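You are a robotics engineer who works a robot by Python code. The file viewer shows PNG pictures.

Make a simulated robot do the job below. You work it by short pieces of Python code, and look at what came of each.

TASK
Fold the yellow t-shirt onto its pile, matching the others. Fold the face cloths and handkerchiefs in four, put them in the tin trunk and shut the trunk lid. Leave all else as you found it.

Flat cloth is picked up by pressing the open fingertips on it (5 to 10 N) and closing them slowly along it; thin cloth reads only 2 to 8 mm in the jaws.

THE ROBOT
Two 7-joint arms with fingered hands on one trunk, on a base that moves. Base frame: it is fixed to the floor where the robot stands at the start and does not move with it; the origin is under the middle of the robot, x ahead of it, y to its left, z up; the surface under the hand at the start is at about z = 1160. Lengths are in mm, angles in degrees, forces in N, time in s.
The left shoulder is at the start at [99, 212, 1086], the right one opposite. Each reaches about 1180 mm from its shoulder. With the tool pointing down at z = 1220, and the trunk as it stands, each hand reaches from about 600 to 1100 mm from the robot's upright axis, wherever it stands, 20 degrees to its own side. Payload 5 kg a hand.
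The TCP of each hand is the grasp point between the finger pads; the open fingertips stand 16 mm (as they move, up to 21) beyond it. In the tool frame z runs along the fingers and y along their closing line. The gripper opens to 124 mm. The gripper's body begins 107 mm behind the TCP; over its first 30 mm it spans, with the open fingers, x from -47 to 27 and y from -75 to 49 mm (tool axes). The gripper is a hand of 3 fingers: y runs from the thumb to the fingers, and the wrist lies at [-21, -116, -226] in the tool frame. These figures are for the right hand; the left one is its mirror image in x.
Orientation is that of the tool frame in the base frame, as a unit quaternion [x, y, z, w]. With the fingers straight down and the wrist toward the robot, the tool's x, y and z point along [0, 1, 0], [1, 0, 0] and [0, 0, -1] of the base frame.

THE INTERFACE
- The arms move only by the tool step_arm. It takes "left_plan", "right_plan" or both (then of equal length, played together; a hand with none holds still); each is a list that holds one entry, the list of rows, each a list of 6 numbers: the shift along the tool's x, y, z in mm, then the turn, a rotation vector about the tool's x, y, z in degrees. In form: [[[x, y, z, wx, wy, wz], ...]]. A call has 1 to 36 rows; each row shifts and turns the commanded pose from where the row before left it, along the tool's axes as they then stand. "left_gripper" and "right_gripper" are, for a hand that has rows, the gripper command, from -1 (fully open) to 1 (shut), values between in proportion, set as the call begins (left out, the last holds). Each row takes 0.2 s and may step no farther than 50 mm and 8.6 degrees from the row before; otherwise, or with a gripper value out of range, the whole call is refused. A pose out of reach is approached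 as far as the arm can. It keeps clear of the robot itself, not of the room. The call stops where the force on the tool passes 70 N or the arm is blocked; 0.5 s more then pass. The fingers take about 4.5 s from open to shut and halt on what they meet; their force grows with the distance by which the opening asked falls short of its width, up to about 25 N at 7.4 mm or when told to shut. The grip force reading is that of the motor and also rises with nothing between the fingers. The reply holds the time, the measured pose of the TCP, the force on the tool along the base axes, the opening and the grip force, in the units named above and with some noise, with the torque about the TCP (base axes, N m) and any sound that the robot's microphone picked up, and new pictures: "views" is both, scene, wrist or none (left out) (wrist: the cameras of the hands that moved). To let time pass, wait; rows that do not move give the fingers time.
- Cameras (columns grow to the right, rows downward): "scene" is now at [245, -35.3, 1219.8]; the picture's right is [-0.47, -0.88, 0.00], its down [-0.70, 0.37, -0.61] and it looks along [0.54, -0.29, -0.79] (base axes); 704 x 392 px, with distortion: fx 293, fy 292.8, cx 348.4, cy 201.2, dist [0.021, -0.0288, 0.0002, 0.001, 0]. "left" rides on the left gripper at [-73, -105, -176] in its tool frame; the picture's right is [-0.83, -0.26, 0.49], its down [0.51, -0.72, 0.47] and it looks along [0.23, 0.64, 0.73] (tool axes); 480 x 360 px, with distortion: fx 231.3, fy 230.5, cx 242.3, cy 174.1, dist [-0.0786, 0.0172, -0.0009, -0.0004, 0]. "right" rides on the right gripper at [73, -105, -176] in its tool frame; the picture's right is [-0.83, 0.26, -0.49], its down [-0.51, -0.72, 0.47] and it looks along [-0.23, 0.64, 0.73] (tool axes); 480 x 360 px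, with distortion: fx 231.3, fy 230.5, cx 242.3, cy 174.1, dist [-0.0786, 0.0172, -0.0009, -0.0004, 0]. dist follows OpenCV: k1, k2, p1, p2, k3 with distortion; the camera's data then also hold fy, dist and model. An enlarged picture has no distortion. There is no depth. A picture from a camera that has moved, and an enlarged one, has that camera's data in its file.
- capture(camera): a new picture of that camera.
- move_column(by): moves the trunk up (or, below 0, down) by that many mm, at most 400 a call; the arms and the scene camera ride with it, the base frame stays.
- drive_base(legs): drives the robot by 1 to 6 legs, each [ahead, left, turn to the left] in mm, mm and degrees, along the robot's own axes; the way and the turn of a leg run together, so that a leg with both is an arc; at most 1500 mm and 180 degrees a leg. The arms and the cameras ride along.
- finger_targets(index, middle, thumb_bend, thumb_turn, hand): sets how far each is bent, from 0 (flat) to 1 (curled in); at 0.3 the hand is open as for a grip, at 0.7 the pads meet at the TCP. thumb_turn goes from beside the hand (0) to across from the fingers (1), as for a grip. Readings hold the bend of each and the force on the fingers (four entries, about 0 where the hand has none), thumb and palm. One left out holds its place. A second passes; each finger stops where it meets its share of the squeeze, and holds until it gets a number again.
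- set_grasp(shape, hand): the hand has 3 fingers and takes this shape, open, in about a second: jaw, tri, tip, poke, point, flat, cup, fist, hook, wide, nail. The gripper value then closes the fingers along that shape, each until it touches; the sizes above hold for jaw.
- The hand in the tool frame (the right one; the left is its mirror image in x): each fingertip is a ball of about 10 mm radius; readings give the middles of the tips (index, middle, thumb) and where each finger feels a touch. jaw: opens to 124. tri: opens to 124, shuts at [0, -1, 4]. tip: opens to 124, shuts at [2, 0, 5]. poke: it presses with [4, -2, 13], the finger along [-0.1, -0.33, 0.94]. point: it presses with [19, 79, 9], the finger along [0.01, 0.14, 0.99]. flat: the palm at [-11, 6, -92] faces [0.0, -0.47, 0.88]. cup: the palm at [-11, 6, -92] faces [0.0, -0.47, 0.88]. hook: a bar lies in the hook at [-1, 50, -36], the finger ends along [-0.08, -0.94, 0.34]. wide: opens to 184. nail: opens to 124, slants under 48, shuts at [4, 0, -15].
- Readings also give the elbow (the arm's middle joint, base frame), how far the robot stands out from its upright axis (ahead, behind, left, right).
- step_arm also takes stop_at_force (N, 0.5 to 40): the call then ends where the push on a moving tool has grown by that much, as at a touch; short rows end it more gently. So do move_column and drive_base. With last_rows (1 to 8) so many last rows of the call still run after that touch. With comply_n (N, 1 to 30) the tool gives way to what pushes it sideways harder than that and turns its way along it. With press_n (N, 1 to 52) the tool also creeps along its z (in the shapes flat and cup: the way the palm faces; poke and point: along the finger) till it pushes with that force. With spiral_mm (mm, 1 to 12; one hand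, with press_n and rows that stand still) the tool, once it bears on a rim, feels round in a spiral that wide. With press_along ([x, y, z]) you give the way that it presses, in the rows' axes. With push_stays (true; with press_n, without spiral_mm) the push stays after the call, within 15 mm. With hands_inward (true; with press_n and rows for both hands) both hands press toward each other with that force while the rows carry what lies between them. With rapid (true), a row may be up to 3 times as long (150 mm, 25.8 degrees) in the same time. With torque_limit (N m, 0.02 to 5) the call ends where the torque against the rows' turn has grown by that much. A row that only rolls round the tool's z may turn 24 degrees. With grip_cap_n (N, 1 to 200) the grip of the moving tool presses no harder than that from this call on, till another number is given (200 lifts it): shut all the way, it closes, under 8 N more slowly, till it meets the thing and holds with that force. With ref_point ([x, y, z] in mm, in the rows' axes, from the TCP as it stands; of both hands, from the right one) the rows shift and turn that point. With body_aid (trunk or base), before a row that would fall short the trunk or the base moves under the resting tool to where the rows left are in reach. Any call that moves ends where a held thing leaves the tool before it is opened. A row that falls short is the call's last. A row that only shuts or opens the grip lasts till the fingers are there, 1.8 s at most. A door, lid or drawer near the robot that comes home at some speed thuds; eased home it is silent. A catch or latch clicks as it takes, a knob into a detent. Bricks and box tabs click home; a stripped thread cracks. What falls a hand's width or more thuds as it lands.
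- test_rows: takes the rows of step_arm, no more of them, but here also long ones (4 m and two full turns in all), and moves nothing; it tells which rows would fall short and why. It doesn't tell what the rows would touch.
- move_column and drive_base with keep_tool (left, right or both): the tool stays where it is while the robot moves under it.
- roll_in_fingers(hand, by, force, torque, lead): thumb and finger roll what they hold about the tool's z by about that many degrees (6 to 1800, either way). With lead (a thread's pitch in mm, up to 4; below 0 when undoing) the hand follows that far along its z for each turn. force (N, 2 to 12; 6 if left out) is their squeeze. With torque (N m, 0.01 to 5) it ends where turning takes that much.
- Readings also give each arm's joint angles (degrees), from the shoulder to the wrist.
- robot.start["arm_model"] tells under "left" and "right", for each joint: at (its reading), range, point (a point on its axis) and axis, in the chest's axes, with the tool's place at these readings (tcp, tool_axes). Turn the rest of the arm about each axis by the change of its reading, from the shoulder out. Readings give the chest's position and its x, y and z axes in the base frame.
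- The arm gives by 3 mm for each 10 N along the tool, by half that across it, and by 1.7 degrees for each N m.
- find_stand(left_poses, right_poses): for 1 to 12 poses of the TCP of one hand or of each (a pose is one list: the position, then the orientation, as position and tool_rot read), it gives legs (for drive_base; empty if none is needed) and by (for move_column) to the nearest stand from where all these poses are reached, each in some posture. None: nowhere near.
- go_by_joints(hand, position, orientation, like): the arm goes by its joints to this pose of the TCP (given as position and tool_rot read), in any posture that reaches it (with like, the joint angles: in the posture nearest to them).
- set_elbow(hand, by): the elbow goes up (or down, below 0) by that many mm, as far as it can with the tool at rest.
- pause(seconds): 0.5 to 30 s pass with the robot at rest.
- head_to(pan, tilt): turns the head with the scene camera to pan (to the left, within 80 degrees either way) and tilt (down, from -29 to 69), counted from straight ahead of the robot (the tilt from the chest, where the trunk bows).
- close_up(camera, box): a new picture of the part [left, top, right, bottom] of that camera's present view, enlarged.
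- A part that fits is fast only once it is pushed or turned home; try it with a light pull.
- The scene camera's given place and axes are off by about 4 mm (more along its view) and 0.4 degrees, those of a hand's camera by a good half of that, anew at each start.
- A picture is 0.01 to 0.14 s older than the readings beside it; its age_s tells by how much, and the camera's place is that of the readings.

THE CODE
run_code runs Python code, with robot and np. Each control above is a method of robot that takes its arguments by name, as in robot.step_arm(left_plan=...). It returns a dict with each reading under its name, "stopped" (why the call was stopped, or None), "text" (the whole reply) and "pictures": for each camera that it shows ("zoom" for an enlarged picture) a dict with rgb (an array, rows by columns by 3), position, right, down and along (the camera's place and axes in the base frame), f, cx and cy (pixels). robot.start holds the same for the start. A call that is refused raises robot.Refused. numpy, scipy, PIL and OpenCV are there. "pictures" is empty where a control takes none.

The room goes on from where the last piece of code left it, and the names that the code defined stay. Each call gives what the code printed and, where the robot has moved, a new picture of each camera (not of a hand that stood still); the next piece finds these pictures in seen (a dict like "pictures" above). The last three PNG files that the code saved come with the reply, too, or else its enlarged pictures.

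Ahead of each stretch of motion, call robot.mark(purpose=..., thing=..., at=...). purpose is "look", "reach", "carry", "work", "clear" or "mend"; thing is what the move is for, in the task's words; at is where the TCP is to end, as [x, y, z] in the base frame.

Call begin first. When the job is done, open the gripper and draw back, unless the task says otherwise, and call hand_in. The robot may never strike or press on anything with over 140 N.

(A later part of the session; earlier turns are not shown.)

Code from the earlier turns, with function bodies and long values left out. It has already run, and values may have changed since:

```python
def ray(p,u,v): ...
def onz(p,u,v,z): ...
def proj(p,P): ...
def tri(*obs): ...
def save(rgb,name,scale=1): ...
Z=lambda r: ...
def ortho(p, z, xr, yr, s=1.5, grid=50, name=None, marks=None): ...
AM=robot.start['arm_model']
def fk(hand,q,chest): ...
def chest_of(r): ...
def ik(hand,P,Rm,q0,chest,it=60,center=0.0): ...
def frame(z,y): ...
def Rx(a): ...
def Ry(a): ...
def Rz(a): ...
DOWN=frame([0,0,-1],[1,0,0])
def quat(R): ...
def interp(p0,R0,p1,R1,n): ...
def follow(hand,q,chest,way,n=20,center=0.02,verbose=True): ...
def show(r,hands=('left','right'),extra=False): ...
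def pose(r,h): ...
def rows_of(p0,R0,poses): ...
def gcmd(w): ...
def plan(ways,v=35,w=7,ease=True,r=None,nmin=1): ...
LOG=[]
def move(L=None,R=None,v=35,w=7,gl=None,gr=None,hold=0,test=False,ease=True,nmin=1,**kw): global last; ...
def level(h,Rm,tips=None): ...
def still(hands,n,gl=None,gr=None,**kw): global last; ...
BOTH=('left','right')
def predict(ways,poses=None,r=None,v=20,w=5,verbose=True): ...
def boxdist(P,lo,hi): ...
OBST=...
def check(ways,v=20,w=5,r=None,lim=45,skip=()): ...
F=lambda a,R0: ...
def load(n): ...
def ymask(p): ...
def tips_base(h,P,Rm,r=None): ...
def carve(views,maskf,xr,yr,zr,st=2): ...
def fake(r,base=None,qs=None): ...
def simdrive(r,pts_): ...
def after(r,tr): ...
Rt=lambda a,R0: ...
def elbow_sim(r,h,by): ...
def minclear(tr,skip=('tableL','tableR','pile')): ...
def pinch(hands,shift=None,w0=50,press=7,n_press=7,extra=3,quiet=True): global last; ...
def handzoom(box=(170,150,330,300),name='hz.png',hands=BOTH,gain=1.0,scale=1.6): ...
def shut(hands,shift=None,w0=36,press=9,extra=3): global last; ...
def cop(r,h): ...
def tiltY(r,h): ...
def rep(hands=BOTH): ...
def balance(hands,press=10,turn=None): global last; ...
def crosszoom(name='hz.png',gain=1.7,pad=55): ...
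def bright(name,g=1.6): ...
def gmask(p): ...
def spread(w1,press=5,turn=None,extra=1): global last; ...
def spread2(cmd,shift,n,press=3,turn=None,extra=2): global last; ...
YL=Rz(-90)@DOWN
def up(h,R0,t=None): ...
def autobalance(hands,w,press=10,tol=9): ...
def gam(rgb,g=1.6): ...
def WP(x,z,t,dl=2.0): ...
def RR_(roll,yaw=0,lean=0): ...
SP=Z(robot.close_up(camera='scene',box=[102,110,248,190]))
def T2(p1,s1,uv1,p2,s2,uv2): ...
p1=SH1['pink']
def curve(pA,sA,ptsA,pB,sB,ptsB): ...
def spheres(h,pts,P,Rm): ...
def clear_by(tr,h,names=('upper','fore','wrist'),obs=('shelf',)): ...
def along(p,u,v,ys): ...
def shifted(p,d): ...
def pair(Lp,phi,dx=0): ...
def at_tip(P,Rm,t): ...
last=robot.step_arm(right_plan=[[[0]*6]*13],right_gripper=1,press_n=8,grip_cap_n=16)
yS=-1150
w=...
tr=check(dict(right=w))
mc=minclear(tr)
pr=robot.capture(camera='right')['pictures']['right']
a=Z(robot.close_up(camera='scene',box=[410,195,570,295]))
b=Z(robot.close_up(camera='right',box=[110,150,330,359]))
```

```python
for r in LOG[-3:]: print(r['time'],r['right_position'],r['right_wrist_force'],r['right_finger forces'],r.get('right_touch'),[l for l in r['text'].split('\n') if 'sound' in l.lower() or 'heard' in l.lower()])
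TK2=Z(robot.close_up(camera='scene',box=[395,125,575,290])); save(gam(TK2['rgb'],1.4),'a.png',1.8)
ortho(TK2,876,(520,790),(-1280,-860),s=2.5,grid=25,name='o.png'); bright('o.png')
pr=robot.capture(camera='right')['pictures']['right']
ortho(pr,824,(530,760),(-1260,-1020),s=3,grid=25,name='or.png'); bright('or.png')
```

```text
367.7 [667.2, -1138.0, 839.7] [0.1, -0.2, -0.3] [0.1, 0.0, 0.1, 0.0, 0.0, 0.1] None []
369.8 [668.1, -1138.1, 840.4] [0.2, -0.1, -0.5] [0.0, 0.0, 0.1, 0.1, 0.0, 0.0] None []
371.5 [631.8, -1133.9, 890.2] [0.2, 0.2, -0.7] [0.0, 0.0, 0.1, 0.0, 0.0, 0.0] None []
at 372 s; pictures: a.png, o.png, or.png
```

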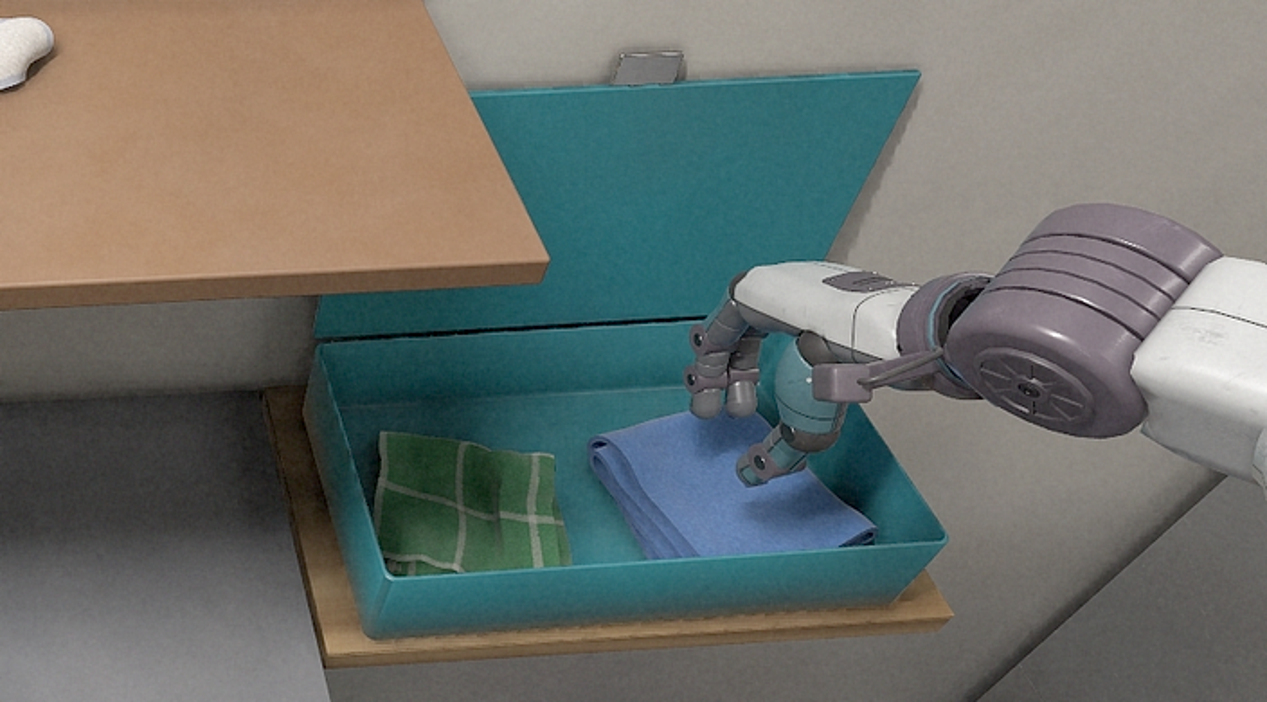

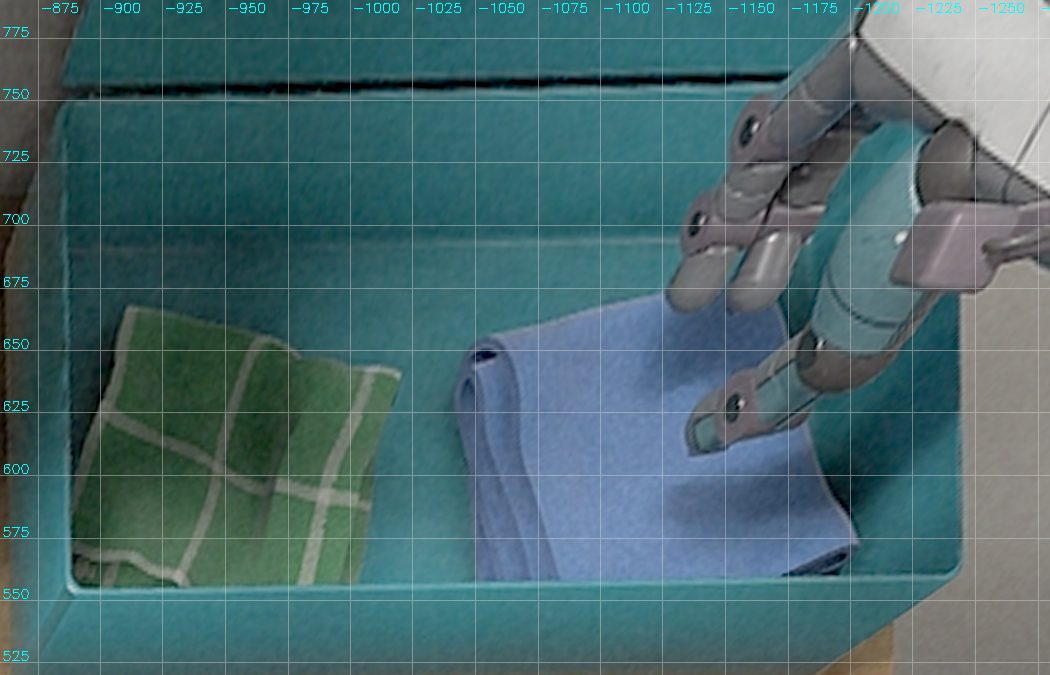

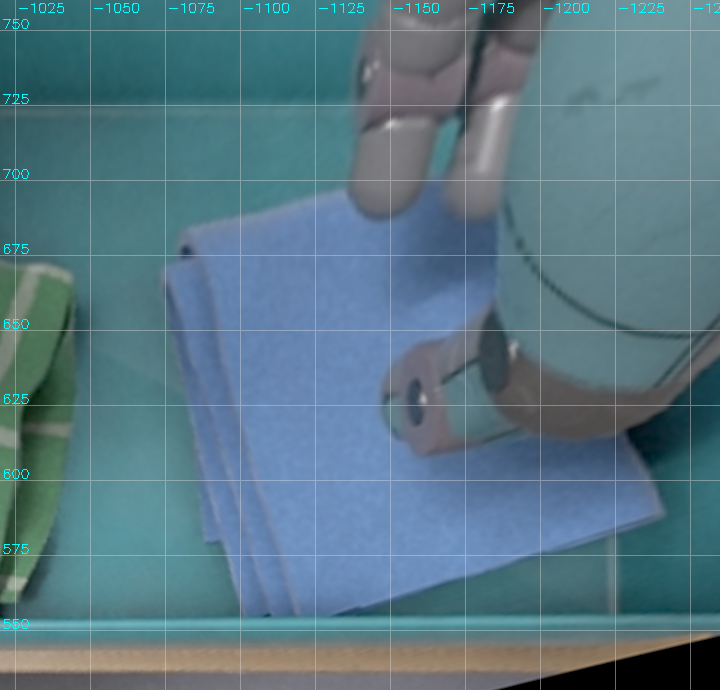

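```python
for k in ('trF','trL','trR','trB','lid'):
    lo,hi=OBST[k]
    if k in('trF','trB','lid'): lo[0]+=4; hi[0]+=4
RA=Rz(-40)@DOWN
wl=[([478,-470,1040],Rz(6)@F(22,YL)),([470,-380,1160],Rz(18)@F(8,YL)),([520,-305,1245],Rz(38)@F(2,YL)),([632,-258,1240],RA)]
RW=Rz(8)@Rx(40)@DOWN
wr=[([610,-1125,920],F(2,DOWN)),([540,-1060,950],Rx(8)@F(2,DOWN)),([485,-960,965],Rz(4)@Rx(24)@DOWN),([465,-850,975],RW)]
tr=check(dict(left=wl,right=wr)); print(minclear(tr))
for t in tr['left'][::4]: print(t[0].round(),t[1][3].round(),t[1][5].round(),t[2].round())
```

```text
left 26 rows; end q [ 60.  67. -24. 108.  89. -83.  -9.] elb [ 203.   -9. 1250.] err 0.0 minmargin J4 5 | near: {'shelf': (26, 'knuckle', 10)}
right 26 rows; end q [ 38.  83. -59. 133.  52. -20.  67.] elb [   98. -1338.  1288.] err 0.0 minmargin J4 11 | near: {'lid': (43, 'knuckle', 0), 'trF': (35, 'thumbtip', 0)}
  arm-arm (465, 'knuckle', 'cam', 0)
25.673166715189595
[ 26.  60. -37. 136.  54. -51. -43.] [ 122.  -40. 1117.] [ 389. -392. 1159.] [ 489. -508.  956.]
[ 33.  64. -32. 139.  67. -59. -35.] [ 137.  -20. 1162.] [ 399. -368. 1242.] [ 479. -477. 1026.]
[ 38.  71. -26. 138.  84. -64. -31.] [ 134.    3. 1218.] [ 414. -326. 1318.] [ 473. -433. 1095.]
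[ 40.  78. -20. 134.  97. -68. -27.] [ 113.   21. 1275.] [ 424. -274. 1385.] [ 470. -381. 1158.]
[ 47.  80. -17. 127. 102. -73. -18.] [ 111.   26. 1302.] [ 442. -226. 1454.] [ 495. -329. 1228.]
[ 52.  76. -19. 119.  97. -78. -11.] [ 138.   18. 1284.] [ 481. -191. 1471.] [ 546. -288. 1245.]
[ 60.  67. -24. 109.  89. -83.  -9.] [ 197.   -6. 1253.] [ 549. -169. 1466.] [ 624. -260. 1241.]
at 372 s; pictures: none, as the robot has not moved
```

```python
robot.mark(purpose='reach',thing='pink face cloth',at=[642,-260,1182])
last=robot.set_grasp(shape='jaw',hand='left'); LOG.append(last); print(last['left_grip_width'],last['left_fingertips'],last['left_wrist_force'])
wl=[([468,-480,1030],Rz(5)@F(22,YL)),([458,-390,1160],Rz(16)@F(6,YL)),([515,-305,1250],Rz(38)@F(2,YL)),([625,-255,1242],RA)]
tr=check(dict(left=wl,right=wr)); mc=minclear(tr); print(mc)
if mc>20 and max(t[4] for t in tr['left'])<3:
    move(wl,wr,v=38,w=7.5,gl=gcmd(36),gr=gcmd(46)); show(last,BOTH)
    b=Z(robot.close_up(camera='left',box=[130,100,400,340])); save(gam(b['rgb'],1.2),'b.png',2.2)
```

```text
117.5 [[-7.7, 68.0, 4.8], [14.7, 67.8, 5.2], [0.1, -68.4, 3.4]] [-0.3, 0.3, 0.5]
left 27 rows; end q [ 60.  68. -24. 108.  89. -83.  -9.] elb [ 196.   -5. 1254.] err 0.0 minmargin J4 4 | near: {'shelf': (37, 'knuckle', 10)}
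right 27 rows; end q [ 39.  83. -59. 133.  52. -20.  67.] elb [   98. -1338.  1288.] err 0.0 minmargin J4 11 | near: {'lid': (43, 'knuckle', 0), 'trF': (35, 'thumbtip', 0)}
  arm-arm (465, 'knuckle', 'cam', 0)
34.97003796195663
t 376.7 stopped: None
  left pos [626.9, -255.3, 1242.3] F [0.3, 0.1, 0.0] w 34.6 gf 0.0 ff [0.0, 0.0, 0.0, 0.0, 0.0, 0.1]
     q [60.1, 67.1, -24.0, 107.8, 89.2, -83.5, -9.3] elb [198.9, -7.1, 1254.0] tips [[-8.0, 27.3, 5.1], [14.4, 28.4, 5.0], [0.0, -27.4, 3.9]]
  right pos [465.0, -849.7, 974.4] F [-0.3, 0.0, -0.6] w 45.2 gf 0.2 ff [0.1, 0.0, 0.0, 0.0, 0.1, 0.0]
     q [40.3, 82.7, -61.2, 132.7, 51.7, -20.1, 67.1] elb [100.0, -1336.9, 1288.1] tips [[8.7, 32.3, 5.3], [-16.0, 32.7, 4.6], [0.2, -33.8, 4.0]]
   left joints allow a turn about the tool's z of : [160.0, -180.0]
   right joints allow a turn about the tool's z of : [120.0, 0.0]
   stops so far : 2
at 377 s; pictures: scene, right, left, b.png
```

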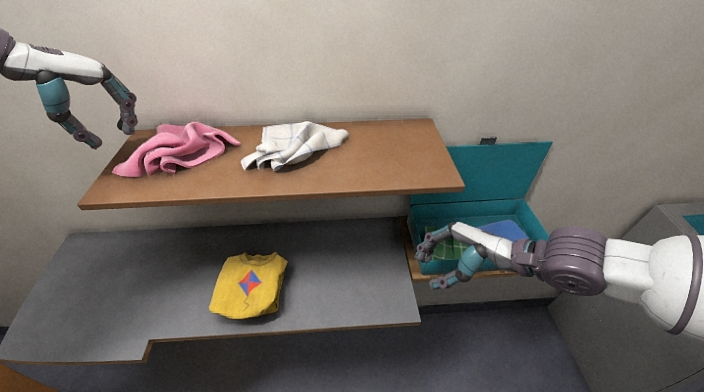

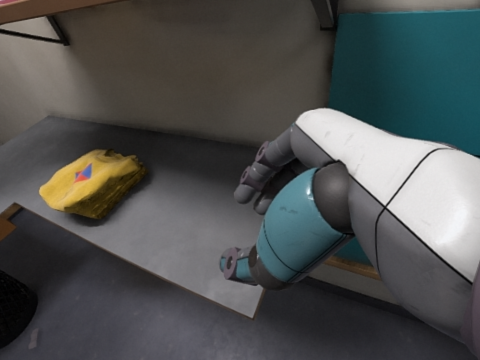

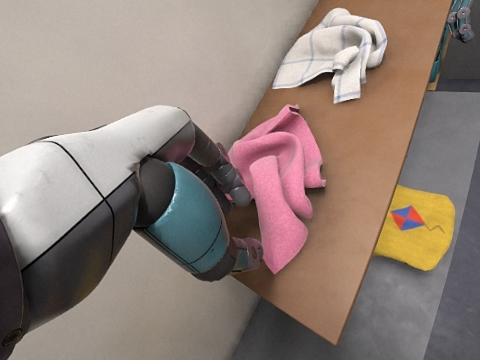

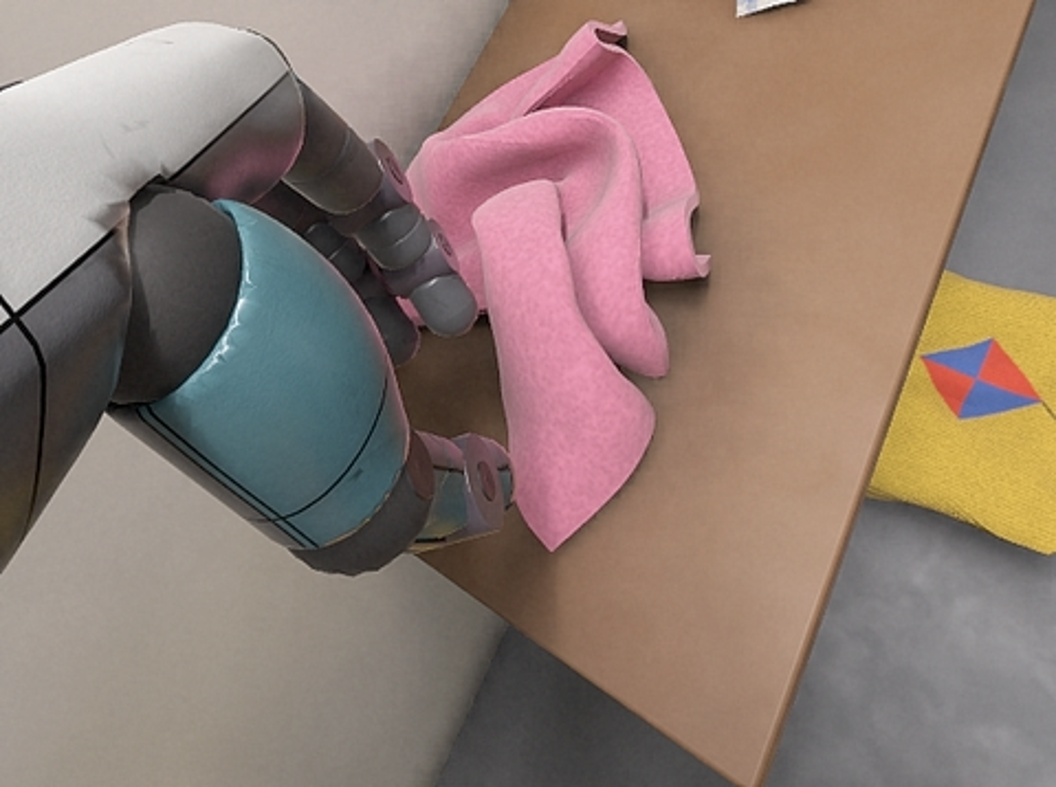

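```python
W3=Z(robot.close_up(camera='left',box=[260,0,400,110])); save(W3['rgb'],'w3.png',2.2)
print('A',T2(b,2.2,(551,551),SP,1.8,(86,546)), onz(b,551/2.2,551/2.2,1162).round())
print('left edge'); c1=curve(b,2.2,[(530,520),(514,480),(505,420),(495,350),(485,280)],SP,1.8,[(86,546),(105,505),(135,478),(190,458),(225,440),(250,400),(310,335),(380,275),(440,235),(490,210)])
print('front edge',[onz(b,u/2.2,v/2.2,1163).round() for u,v in ((590,515),(630,478),(655,415))])
print('right flank'); c2=curve(b,2.2,[(630,380),(600,345),(575,290),(562,220)],p1,1.7,[(416,467),(408,380),(400,300),(430,250),(500,205),(560,186),(600,183)])
ortho(b,1170,(570,740),(-380,-200),s=4,grid=25,name='o.png')
```

```text
A (array([ 612., -226., 1157.]), 0.5) [ 610. -226. 1162.]
left edge
(530, 520) [ 621. -232. 1164.] 0.0
(514, 480) [ 634. -242. 1164.] 0.1
(505, 420) [ 642. -259. 1176.] 0.1
(495, 350) [ 651. -280. 1190.] 0.2
(485, 280) [ 662. -302. 1201.] 0.0
front edge [array([ 602., -244., 1163.]), array([ 594., -262., 1163.]), array([ 595., -286., 1163.])]
right flank
(630, 380) [ 606. -293. 1171.] 0.0
(600, 345) [ 614. -297. 1189.] 0.0
(575, 290) [ 628. -311. 1197.] 0.0
(562, 220) [ 643. -335. 1201.] 0.0
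at 377 s; pictures: w3.png, o.png
```

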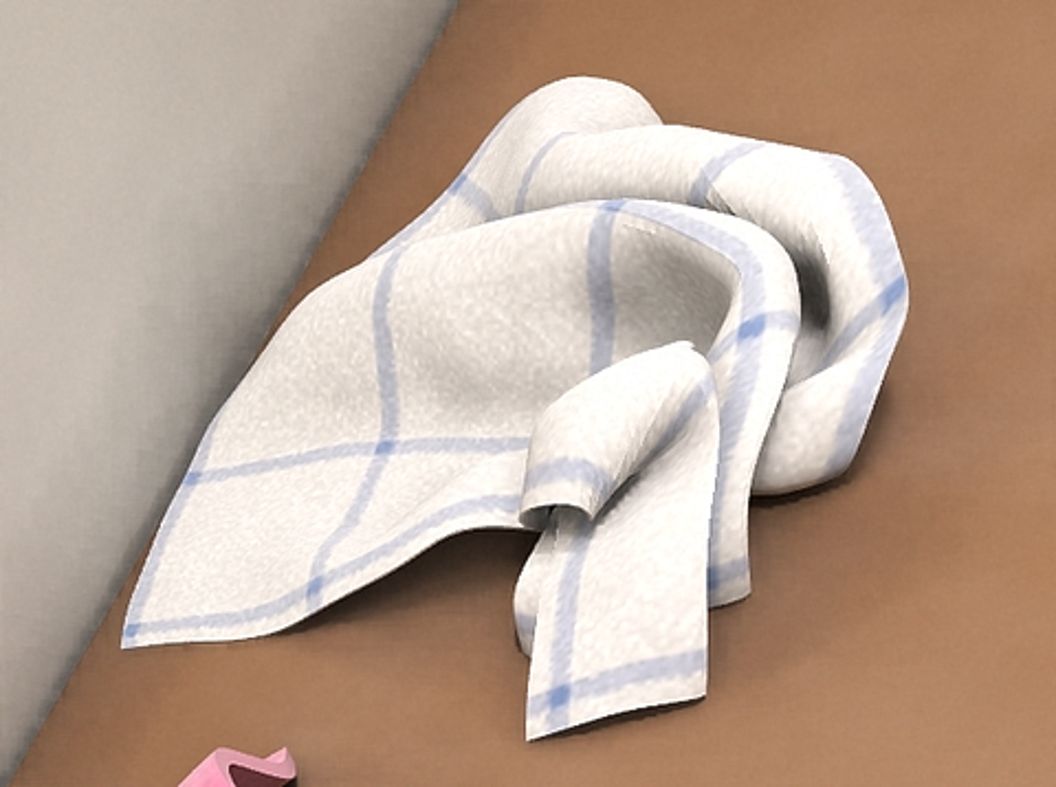

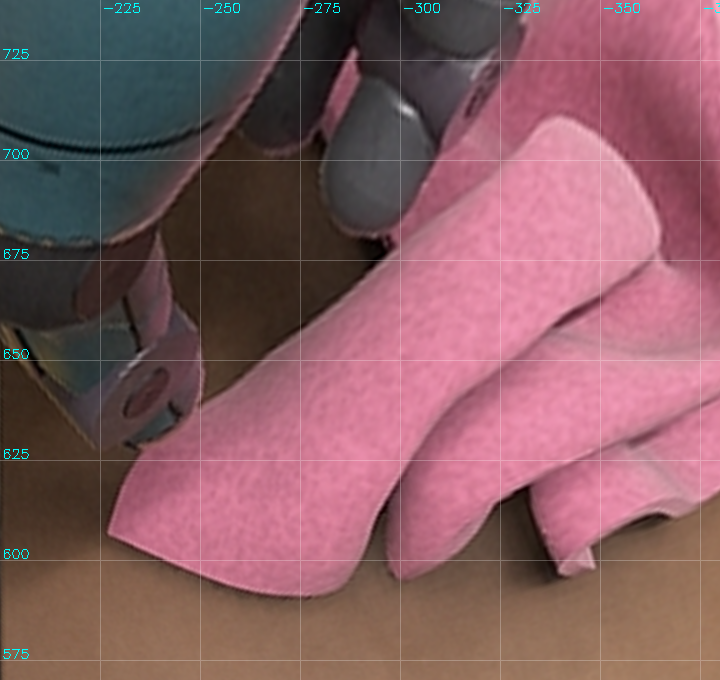

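```python
pl=seen['left']
print('shelf left end',[onz(pl,u,v,1158).round() for u,v in ((336,345),(290,312),(250,287))])
RD=Rz(-70)@F(20,DOWN); fc=np.array([3,55,5.])
ax=np.array([-0.34,0.94,0])
P0=np.array([622,-272,1178.])
RSd=Rz(-56)@F(74,DOWN)
wl=[(at_tip(P0+[0,0,45],RD,fc),Rz(-62)@F(14,DOWN)),(at_tip(P0+[0,0,8],RD,fc),RD),(at_tip(P0+67*ax,RD,fc),RD),([578,-150,1165],Rz(-63)@F(48,DOWN)),([592,-180,1160],RSd)]
tr=check(dict(left=wl),lim=60)
for t in tr['left'][::3]: print(t[0].round(),t[1][3].round(),t[1][5].round(),t[2].round())
print('thumb at press',(wl[1][0]+RD@np.array([0,-55,3])).round())
```

```text
shelf left end [array([ 529., -199., 1158.]), array([ 579., -201., 1158.]), array([ 632., -199., 1158.])]
left 23 rows; end q [ 12.  43.  22.  91. 148. -69. -81.] elb [  63. -109. 1019.] err 0.0 minmargin J5 16 | near: {'shelf': (-7, 'thumbtip', 7)}
  arm-arm (526, 'upper', 'upper', 22)
[ 59.  68. -23. 108.  91. -82. -12.] [ 192.   -4. 1255.] [ 550. -157. 1466.] [ 624. -252. 1242.]
[ 47.  73. -15. 105. 105. -75. -31.] [ 143.   11. 1259.] [ 535.  -98. 1435.] [ 606. -229. 1228.]
[ 38.  70. -10.  99. 118. -76. -53.] [ 135.    5. 1227.] [ 551.  -49. 1368.] [ 601. -223. 1189.]
[ 31.  72.  -5.  95. 124. -78. -62.] [ 113.   10. 1227.] [ 542.    0. 1337.] [ 585. -182. 1165.]
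[ 24.  72.   1.  92. 129. -78. -67.] [  94.   12. 1225.] [ 526.   39. 1321.] [ 578. -155. 1164.]
[ 13.  64.  14.  90. 138. -75. -72.] [  68.  -11. 1157.] [ 493.   74. 1250.] [ 578. -150. 1165.]
[ 11.  54.  20.  90. 143. -72. -76.] [  59.  -49. 1090.] [ 474.   74. 1183.] [ 581. -156. 1164.]
[ 12.  44.  22.  91. 147. -69. -80.] [  62. -101. 1027.] [ 470.   44. 1119.] [ 591. -177. 1161.]
thumb at press [ 584. -175. 1150.]
at 377 s; pictures: none, as the robot has not moved
```

```python
robot.mark(purpose='reach',thing='pink face cloth',at=[601,-223,1168])
wl=[(at_tip(P0+[0,0,48],RD,fc),Rz(-63)@F(15,DOWN)),(at_tip(P0+[0,0,25],RD,fc),RD),(at_tip(P0+[0,0,3],RD,fc),RD)]
move(L=wl,v=[12,10,10],w=4,gl=gcmd(90),nmin=11); show(last,['left'])
def dn(h): return [round(float(x),3) for x in pose(last,h)[1].T@np.array([0,0,-1.])]
still(['left'],6,press_n=4,press_along=dn('left')); show(last,['left'])
b=Z(robot.close_up(camera='left',box=[150,110,380,340])); save(gam(b['rgb'],1.2),'b.png',2)
a=Z(robot.close_up(camera='scene',box=[60,90,220,210])); save(a['rgb'],'a.png',1.4)
```

```text
t 379.5 stopped: None
  left pos [601.1, -223.0, 1167.2] F [-0.2, 0.1, 0.9] w 90.5 gf 0.1 ff [0.0, 0.0, 0.0, 0.0, 0.0, 0.0]
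     q [36.4, 68.1, -8.8, 97.2, 119.6, -77.5, -57.2] elb [137.1, -1.0, 1208.0] tips [[-8.4, 53.8, 5.5], [15.0, 55.8, 4.6], [-0.3, -55.9, 4.4]]
   left joints allow a turn about the tool's z of : [130.0, -250.0]
   stops so far : 2
t 381.2 stopped: None
  left pos [600.4, -223.1, 1163.7] F [-0.5, -0.3, 3.2] w 90.2 gf 0.1 ff [0.1, 0.1, 0.0, 0.0, 0.0, 0.0]
     q [35.7, 68.0, -8.5, 97.2, 119.8, -77.2, -57.7] elb [136.1, -1.0, 1205.9] tips [[-8.4, 55.3, 5.1], [16.4, 54.5, 5.5], [-0.3, -55.9, 4.4]]
   left_mean force : [-0.05, 0.1, 1.85]
   right_mean force : [0.02, 0.26, -0.37]
   left joints allow a turn about the tool's z of : [130.0, -250.0]
   stops so far : 2
at 381 s; pictures: scene, left, b.png, a.png
```

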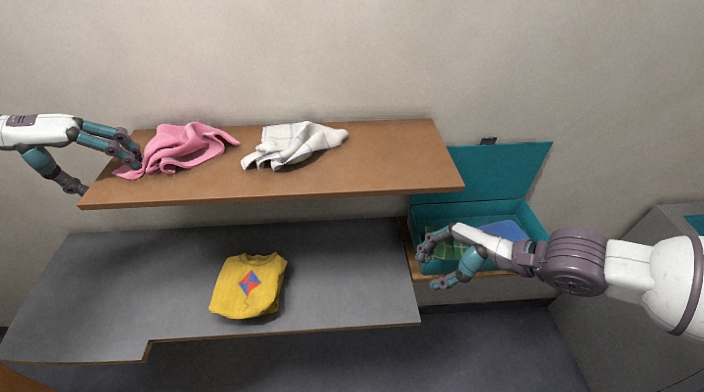

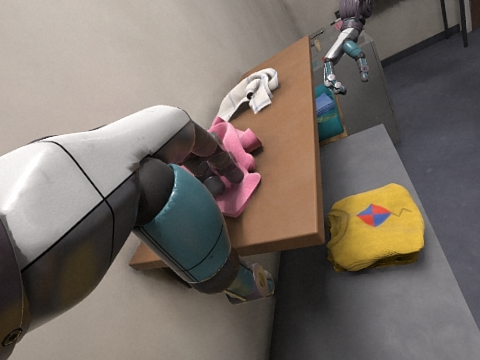

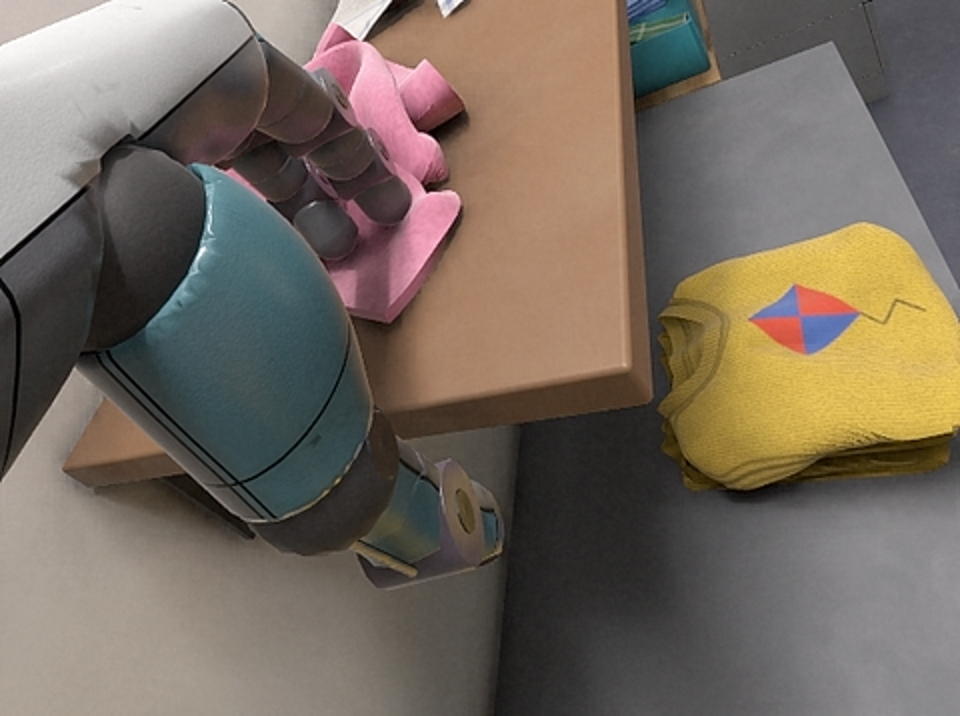

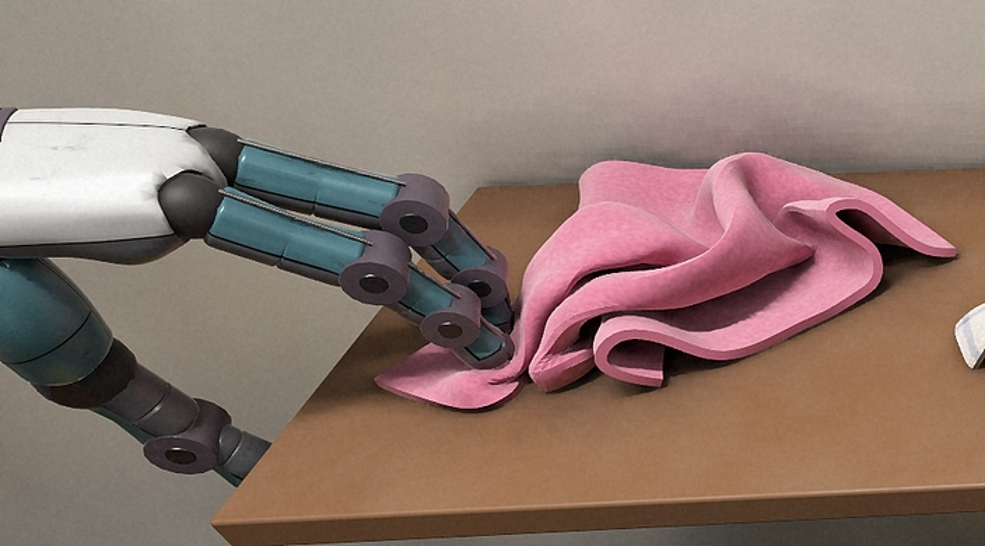

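```python
P,Rm=pose(last,'left'); d=Rm.T@(np.array([-0.22,0.975,0])*63)
sp=np.array([.5,1,1,1,1,1,.5]); sp/=sp.sum()
robot.mark(purpose='work',thing='pink face cloth',at=[587,-162,1164])
last=robot.step_arm(left_plan=[[[round(float(x),2) for x in d*s]+[0,0,0] for s in sp]],press_n=4,press_along=dn('left')); LOG.append(last); show(last,['left'])
b=Z(robot.close_up(camera='left',box=[150,110,380,340])); save(gam(b['rgb'],1.2),'b.png',2)
a=Z(robot.close_up(camera='scene',box=[50,100,210,220])); save(a['rgb'],'a.png',1.4)
```

```text
t 383.0 stopped: None
  left pos [586.5, -161.6, 1161.9] F [0.0, -1.3, 3.4] w 90.5 gf 0.1 ff [0.1, 0.0, 0.0, 0.0, 0.0, 0.0]
     q [31.1, 70.4, -3.6, 91.9, 123.2, -81.2, -63.7] elb [115.9, 7.0, 1218.9] tips [[-8.4, 55.3, 5.1], [14.6, 54.5, 4.6], [-0.3, -55.9, 4.4]]
   left joints allow a turn about the tool's z of : [120.0, -260.0]
   stops so far : 2
at 383 s; pictures: scene, left, b.png, a.png
```

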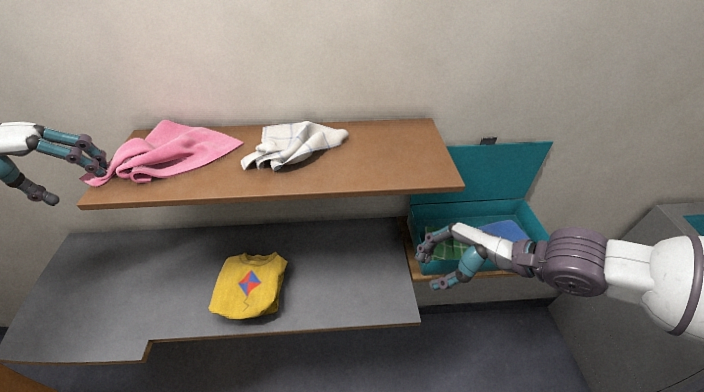

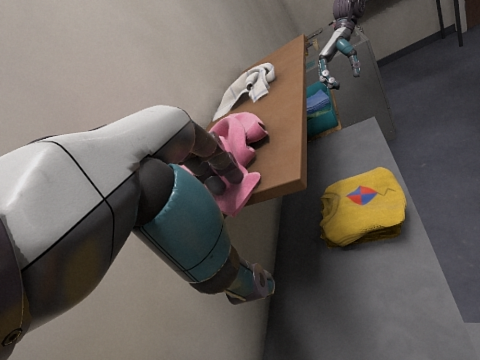

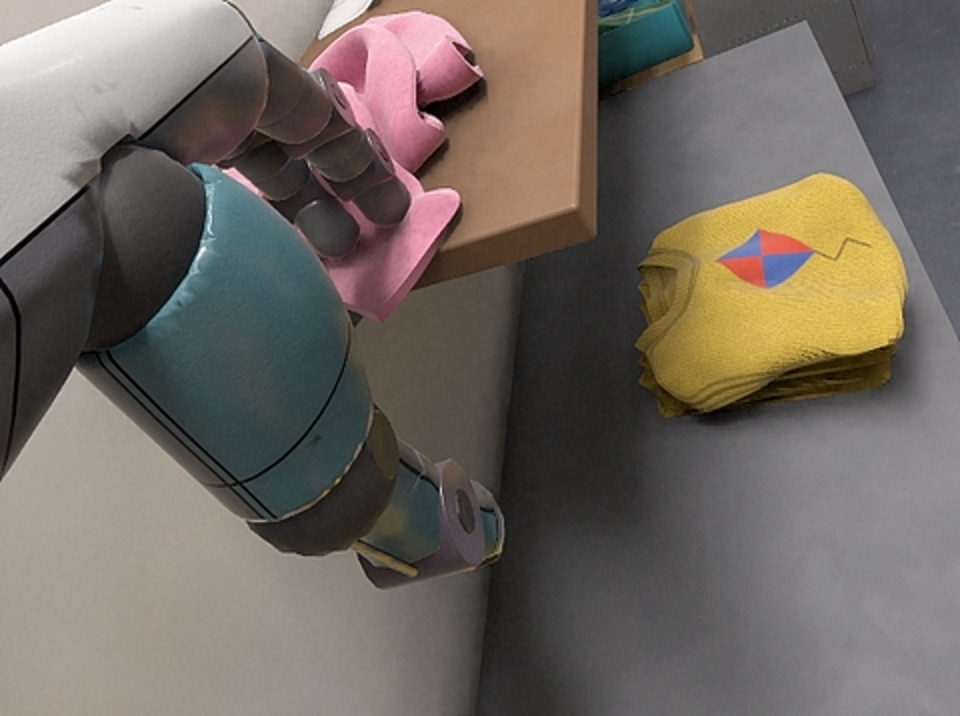

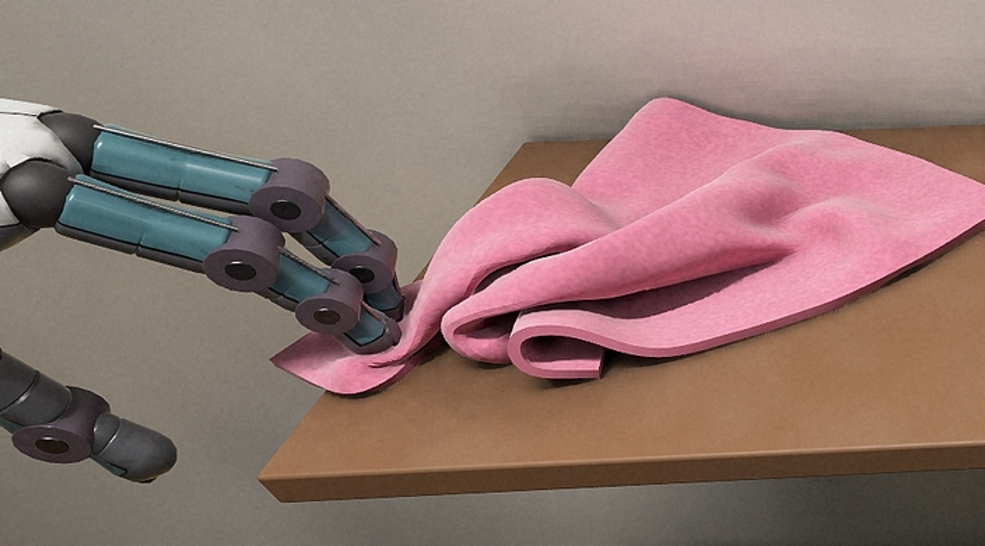

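```python
RSd=Rz(-60)@F(68,DOWN)
R1=Rz(-67)@F(34,DOWN); Rm2=Rz(-63)@F(52,DOWN)
wl=[(at_tip([604,-200,1192],R1,np.array([3,49,5.])),R1),(at_tip([598,-186,1197],Rm2,np.array([3,42,5.])),Rm2),(at_tip([595,-180,1196],RSd,np.array([3,35,5.])),RSd)]
tr=check(dict(left=wl),lim=60); print([w[0].round() for w in wl])
robot.mark(purpose='reach',thing='pink face cloth',at=[590,-180,1160])
move(L=wl,v=14,w=6,gl=gcmd(50)); show(last,['left'])
b=Z(robot.close_up(camera='left',box=[170,130,350,310])); save(gam(b['rgb'],1.2),'b.png',2)
a=Z(robot.close_up(camera='scene',box=[50,135,160,220])); save(a['rgb'],'a.png',1.4)
```

```text
left 11 rows; end q [ 13.  47.  22.  89. 145. -74. -77.] elb [  71.  -87. 1042.] err 0.0 minmargin J5 19 | near: {'shelf': (5, 'fingers', 0)}
  arm-arm (532, 'upper', 'upper', 10)
[array([ 584., -161., 1169.]), array([ 582., -161., 1167.]), array([ 584., -166., 1165.])]
t 385.5 stopped: None
  left pos [584.2, -166.5, 1164.4] F [-0.7, -0.5, 0.3] w 50.7 gf 0.0 ff [0.0, 0.0, 0.1, 0.0, 0.0, 0.1]
     q [14.1, 45.1, 23.2, 88.9, 142.5, -74.7, -75.2] elb [76.1, -94.9, 1033.9] tips [[-8.0, 35.1, 4.9], [15.5, 35.2, 4.3], [0.6, -36.7, 4.1]]
   left joints allow a turn about the tool's z of : [110.0, -80.0]
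   stops so far : 2
at 385 s; pictures: scene, left, b.png, a.png
```

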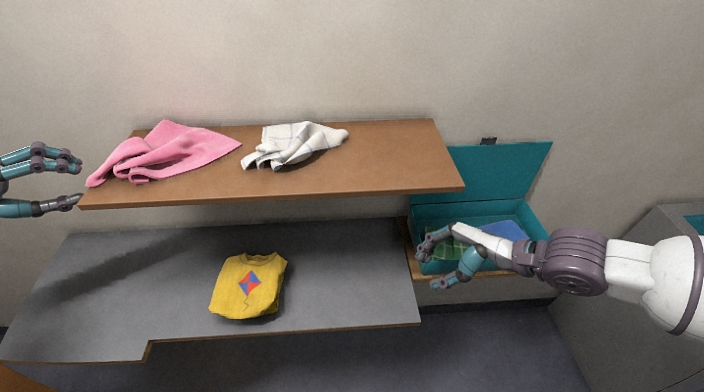

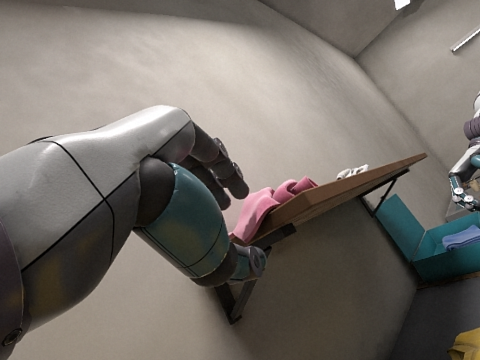

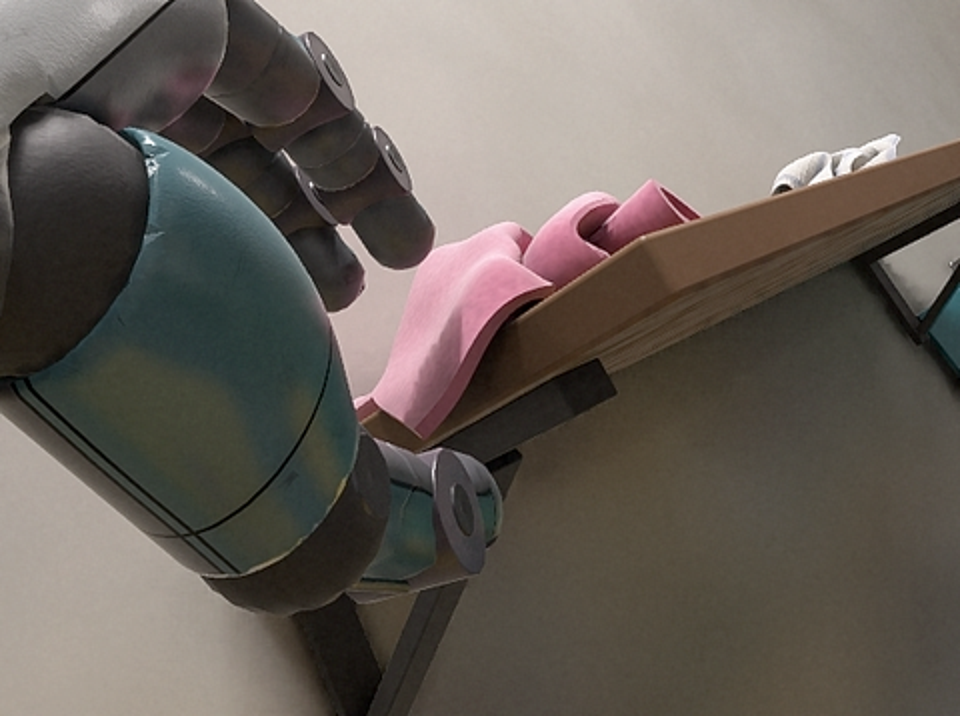

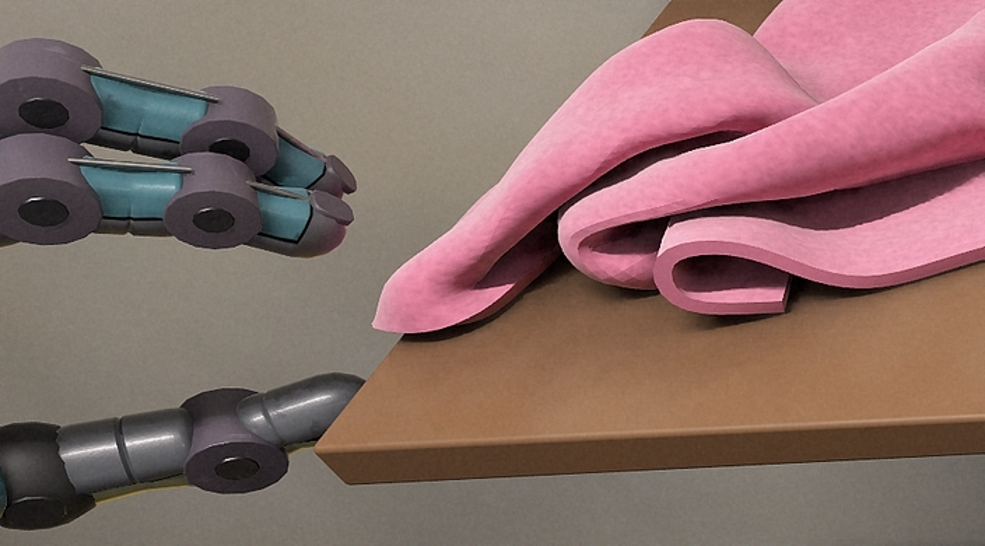

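```python
print('tip',T2(b,2,(418,432),a,1.4,(372,326)))
print('shelf corner',T2(b,2,(641,236),a,1.4,(315,450)))
for y in (-170,-180,-190): 
    o=np.array(b['position']); d=onz(b,418/2,432/2,o[2]+30)-o; print((o+d*(y-o[1])/d[1]).round())
c1=curve(b,2,[(440,395),(470,345),(500,305),(550,288)],a,1.4,[(372,326),(400,332),(450,322),(500,298),(545,255)])
c1=curve(b,2,[(395,413),(372,395),(390,355),(410,290)],a,1.4,[(372,326),(385,288),(410,255),(450,228),(490,190),(560,100)])
```

```text
tip (array([ 597., -173., 1144.]), 2.6)
shelf corner (array([ 530., -203., 1159.]), 3.5)
[ 594. -170. 1147.]
[ 607. -180. 1147.]
[ 619. -190. 1148.]
(440, 395) [ 591. -180. 1150.] 2.8
(470, 345) [ 582. -189. 1157.] 3.0
(500, 305) [ 575. -197. 1164.] 2.6
(550, 288) [ 568. -209. 1164.] 0.1
(395, 413) [ 627. -191. 1156.] 0.0
(372, 395) [ 653. -207. 1167.] 0.0
(390, 355) [ 651. -218. 1177.] 0.0
(410, 290) [ 643. -233. 1192.] 2.6
at 385 s; pictures: none, as the robot has not moved
```

```python
move(L=[([591,-178,1161],RSd),([597,-192,1160],RSd)],v=10,w=4)
P,Rm=pose(last,'left'); d=Rm.T@np.array([1,2,15.])
last=robot.step_arm(left_plan=[[[round(float(x),2) for x in d/9]+[0,0,0]]*9+[[0]*6]*3],left_gripper=1,grip_cap_n=18); LOG.append(last); show(last,['left'])
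b=Z(robot.close_up(camera='left',box=[190,160,330,290])); save(gam(b['rgb'],1.2),'b.png',1.8)
a=Z(robot.close_up(camera='scene',box=[50,135,160,220])); save(a['rgb'],'a.png',1.4)
```

```text
t 389.6 stopped: None
  left pos [598.4, -188.7, 1176.2] F [-0.7, 2.8, 0.4] w 0.0 gf 17.0 ff [0.0, 0.0, 0.0, 0.0, 3.0, 0.1]
     q [15.9, 44.6, 21.2, 90.7, 141.8, -71.9, -74.3] elb [86.9, -99.0, 1031.0] tips [[-7.5, 2.5, 3.9], [14.6, -0.7, 3.1], [0.2, -15.9, 4.2]]
   left_mean force : [-1.77, 0.77, -2.46]
   left_touch : [None, None, [-4.9, -20.6, 16.7]]
   right_mean force : [0.08, 0.22, -0.47]
   left joints allow a turn about the tool's z of : [110.0, -80.0]
   stops so far : 2
at 390 s; pictures: scene, left, b.png, a.png
```

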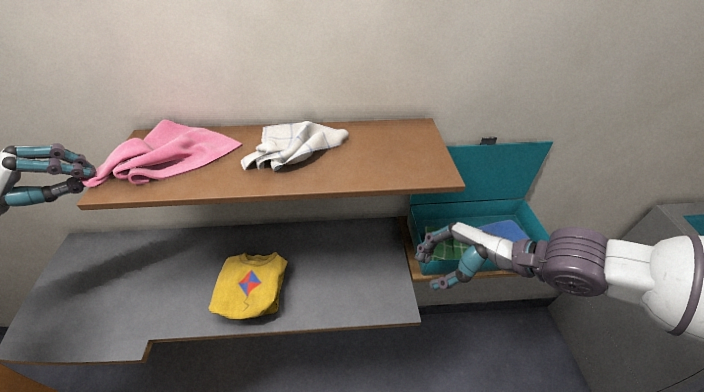

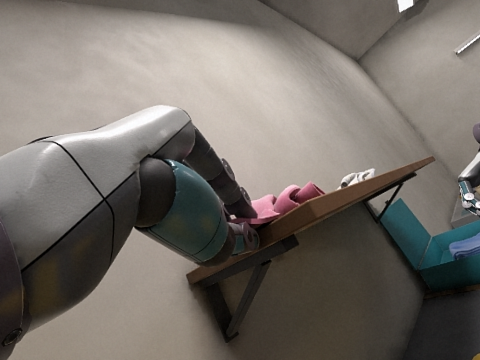

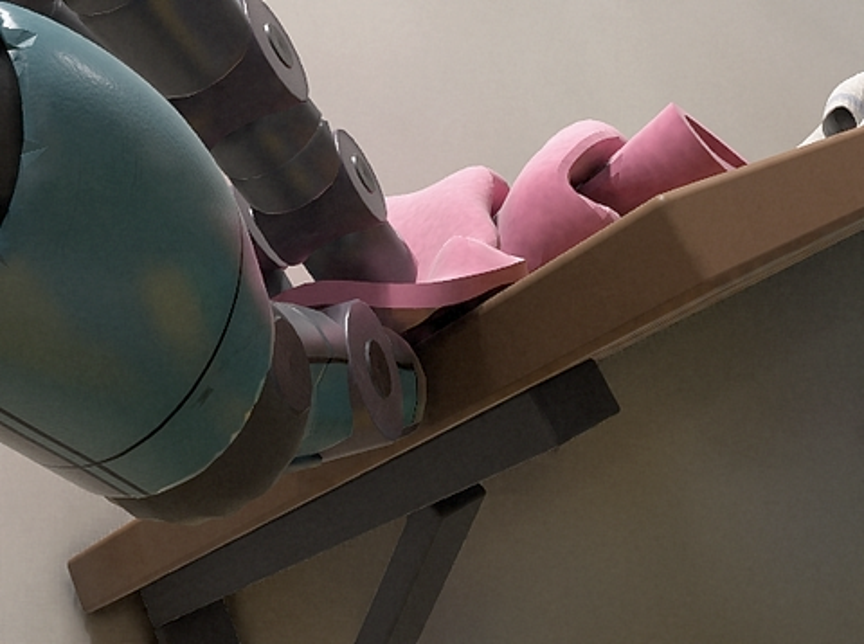

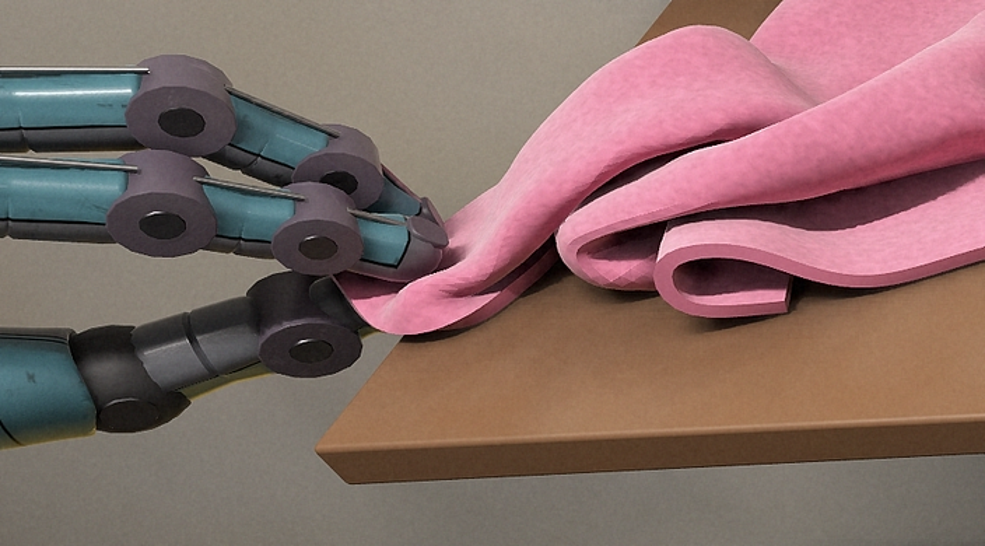

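```python
def RLh(yaw,lean,roll=0): return Rz(yaw)@F(lean,Rx(-roll)@DOWN)
base=[([596,-183,1200],RSd),([545,-200,1270],RLh(-60,42)),([465,-260,1295],RLh(-55,15)),([425,-350,1265],RLh(-45,-8))]
for psi,lean,Pe in ((20,-25,[415,-620,1200]),(45,-22,[415,-600,1200]),(70,-15,[415,-580,1200]),(60,-25,[410,-600,1160])):
    wl=base+[([420,-480,1240],RLh((psi-45)/2,-26)),(Pe,RLh(psi,lean))]
    print(psi,lean,Pe); tr=check(dict(left=wl)); print('   wrist',tr['left'][-1][1][5].round())
```

```text
20 -25 [415, -620, 1200]
left 33 rows; end q [-36. 146.  62. 136. 101. -70. 112.] elb [ 349. -197. 1622.] err 0.0 minmargin J2 1 | near: {'shelf': (13, 'thumbtip', 0)}
  arm-arm (260, 'thumbtip', 'cam', 32)
   wrist [ 399. -603. 1453.]
45 -22 [415, -600, 1200]
left 37 rows; end q [-35. 146.  61. 138. 103. -75. 138.] elb [ 343. -197. 1629.] err 0.0 minmargin J2 1 | near: {'shelf': (13, 'thumbtip', 0)}
  arm-arm (272, 'thumbtip', 'cam', 36)
   wrist [ 384. -601. 1452.]
70 -15 [415, -580, 1200]
left 42 rows; end q [-44. 146.  70. 138. 105. -92. 166.] elb [ 381. -201. 1583.] err 0.0 minmargin J2 1 | near: {'shelf': (13, 'thumbtip', 0)}
  arm-arm (284, 'thumbtip', 'cam', 41)
   wrist [ 377. -623. 1448.]
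60 -25 [410, -600, 1160]
left 40 rows; end q [-40. 146.  60. 139. 101. -74. 154.] elb [ 366. -196. 1600.] err 0.0 minmargin J2 1 | near: {'shelf': (13, 'thumbtip', 0)}
  arm-arm (264, 'thumbtip', 'cam', 39)
   wrist [ 387. -598. 1413.]
at 390 s; pictures: none, as the robot has not moved
```

```python
def trial(wl,h='left',r=None,pr=True):
    tr=predict({h:wl},r=r); Q=np.array([t[0] for t in tr[h]]); rg=np.array(AM[h]['range']); mg=np.minimum(Q-rg[:,0],rg[:,1]-Q).min(0)
    if pr: print(len(Q),Q[-1].round(),'elb',tr[h][-1][1][3].round(),'wrist',tr[h][-1][1][5].round(),'margin J%d %.0f'%(mg.argmin()+1,mg.min()),'q2max %.0f'%Q[:,1].max(),'err %.1f'%max(t[4] for t in tr[h]),'armclear',round(clear_by(tr,h)))
    return tr
for name,mid in dict(
  A=[([590,-200,1240],RLh(-55,35)),([540,-330,1300],RLh(-45,0)),([460,-480,1290],RLh(-30,-15))],
  B=[([580,-230,1250],RLh(-65,35)),([520,-380,1300],RLh(-75,5)),([450,-540,1280],RLh(-60,-8))],
  C=[([570,-260,1250],RLh(-60,45)),([505,-420,1290],RLh(-60,10)),([440,-580,1260],RLh(-45,-10))],
  D=[([560,-280,1260],RLh(-70,50)),([495,-450,1290],RLh(-80,20)),([435,-600,1250],RLh(-60,0))]).items():
    for psi,lean,Pe in ((20,-25,[415,-660,1180]),(50,-22,[415,-640,1180])):
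        print(name,psi,end=' '); trial([([596,-183,1200],RSd)]+mid+[(Pe,RLh(psi,lean))])
```

```text
A 20 36 [-64. 146.  87. 134.  92. -91. 119.] elb [ 434. -202. 1463.] wrist [ 399. -643. 1433.] margin J2 1 q2max 146 err 0.3 armclear 184
A 50 42 [-65. 146.  88. 136.  95. -99. 151.] elb [ 436. -202. 1455.] wrist [ 385. -642. 1433.] margin J2 1 q2max 146 err 2.1 armclear 184
B 20 43 [  94.   31.  -72.  134.   85. -111.  119.] elb [ 454. -219. 1317.] wrist [ 399. -643. 1433.] margin J6 4 q2max 75 err 0.0 armclear 87
B 50 49 [ 101.   33.  -77.  136.   91. -112.  152.] elb [ 453. -212. 1359.] wrist [ 384. -644. 1432.] margin J6 3 q2max 75 err 0.0 armclear 97
C 20 38 [-64. 146.  87. 134.  92. -91. 119.] elb [ 434. -202. 1462.] wrist [ 399. -643. 1433.] margin J2 1 q2max 146 err 0.3 armclear 182
C 50 44 [-65. 146.  89. 136.  95. -99. 151.] elb [ 436. -202. 1454.] wrist [ 385. -642. 1433.] margin J2 1 q2max 146 err 2.1 armclear 182
D 20 43 [  94.   31.  -71.  134.   85. -111.  119.] elb [ 454. -220. 1315.] wrist [ 399. -643. 1433.] margin J4 3 q2max 69 err 0.0 armclear 72
D 50 49 [ 100.   32.  -77.  136.   91. -112.  152.] elb [ 453. -212. 1358.] wrist [ 384. -644. 1432.] margin J4 1 q2max 69 err 2.5 armclear 82
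at 390 s; pictures: none, as the robot has not moved
```

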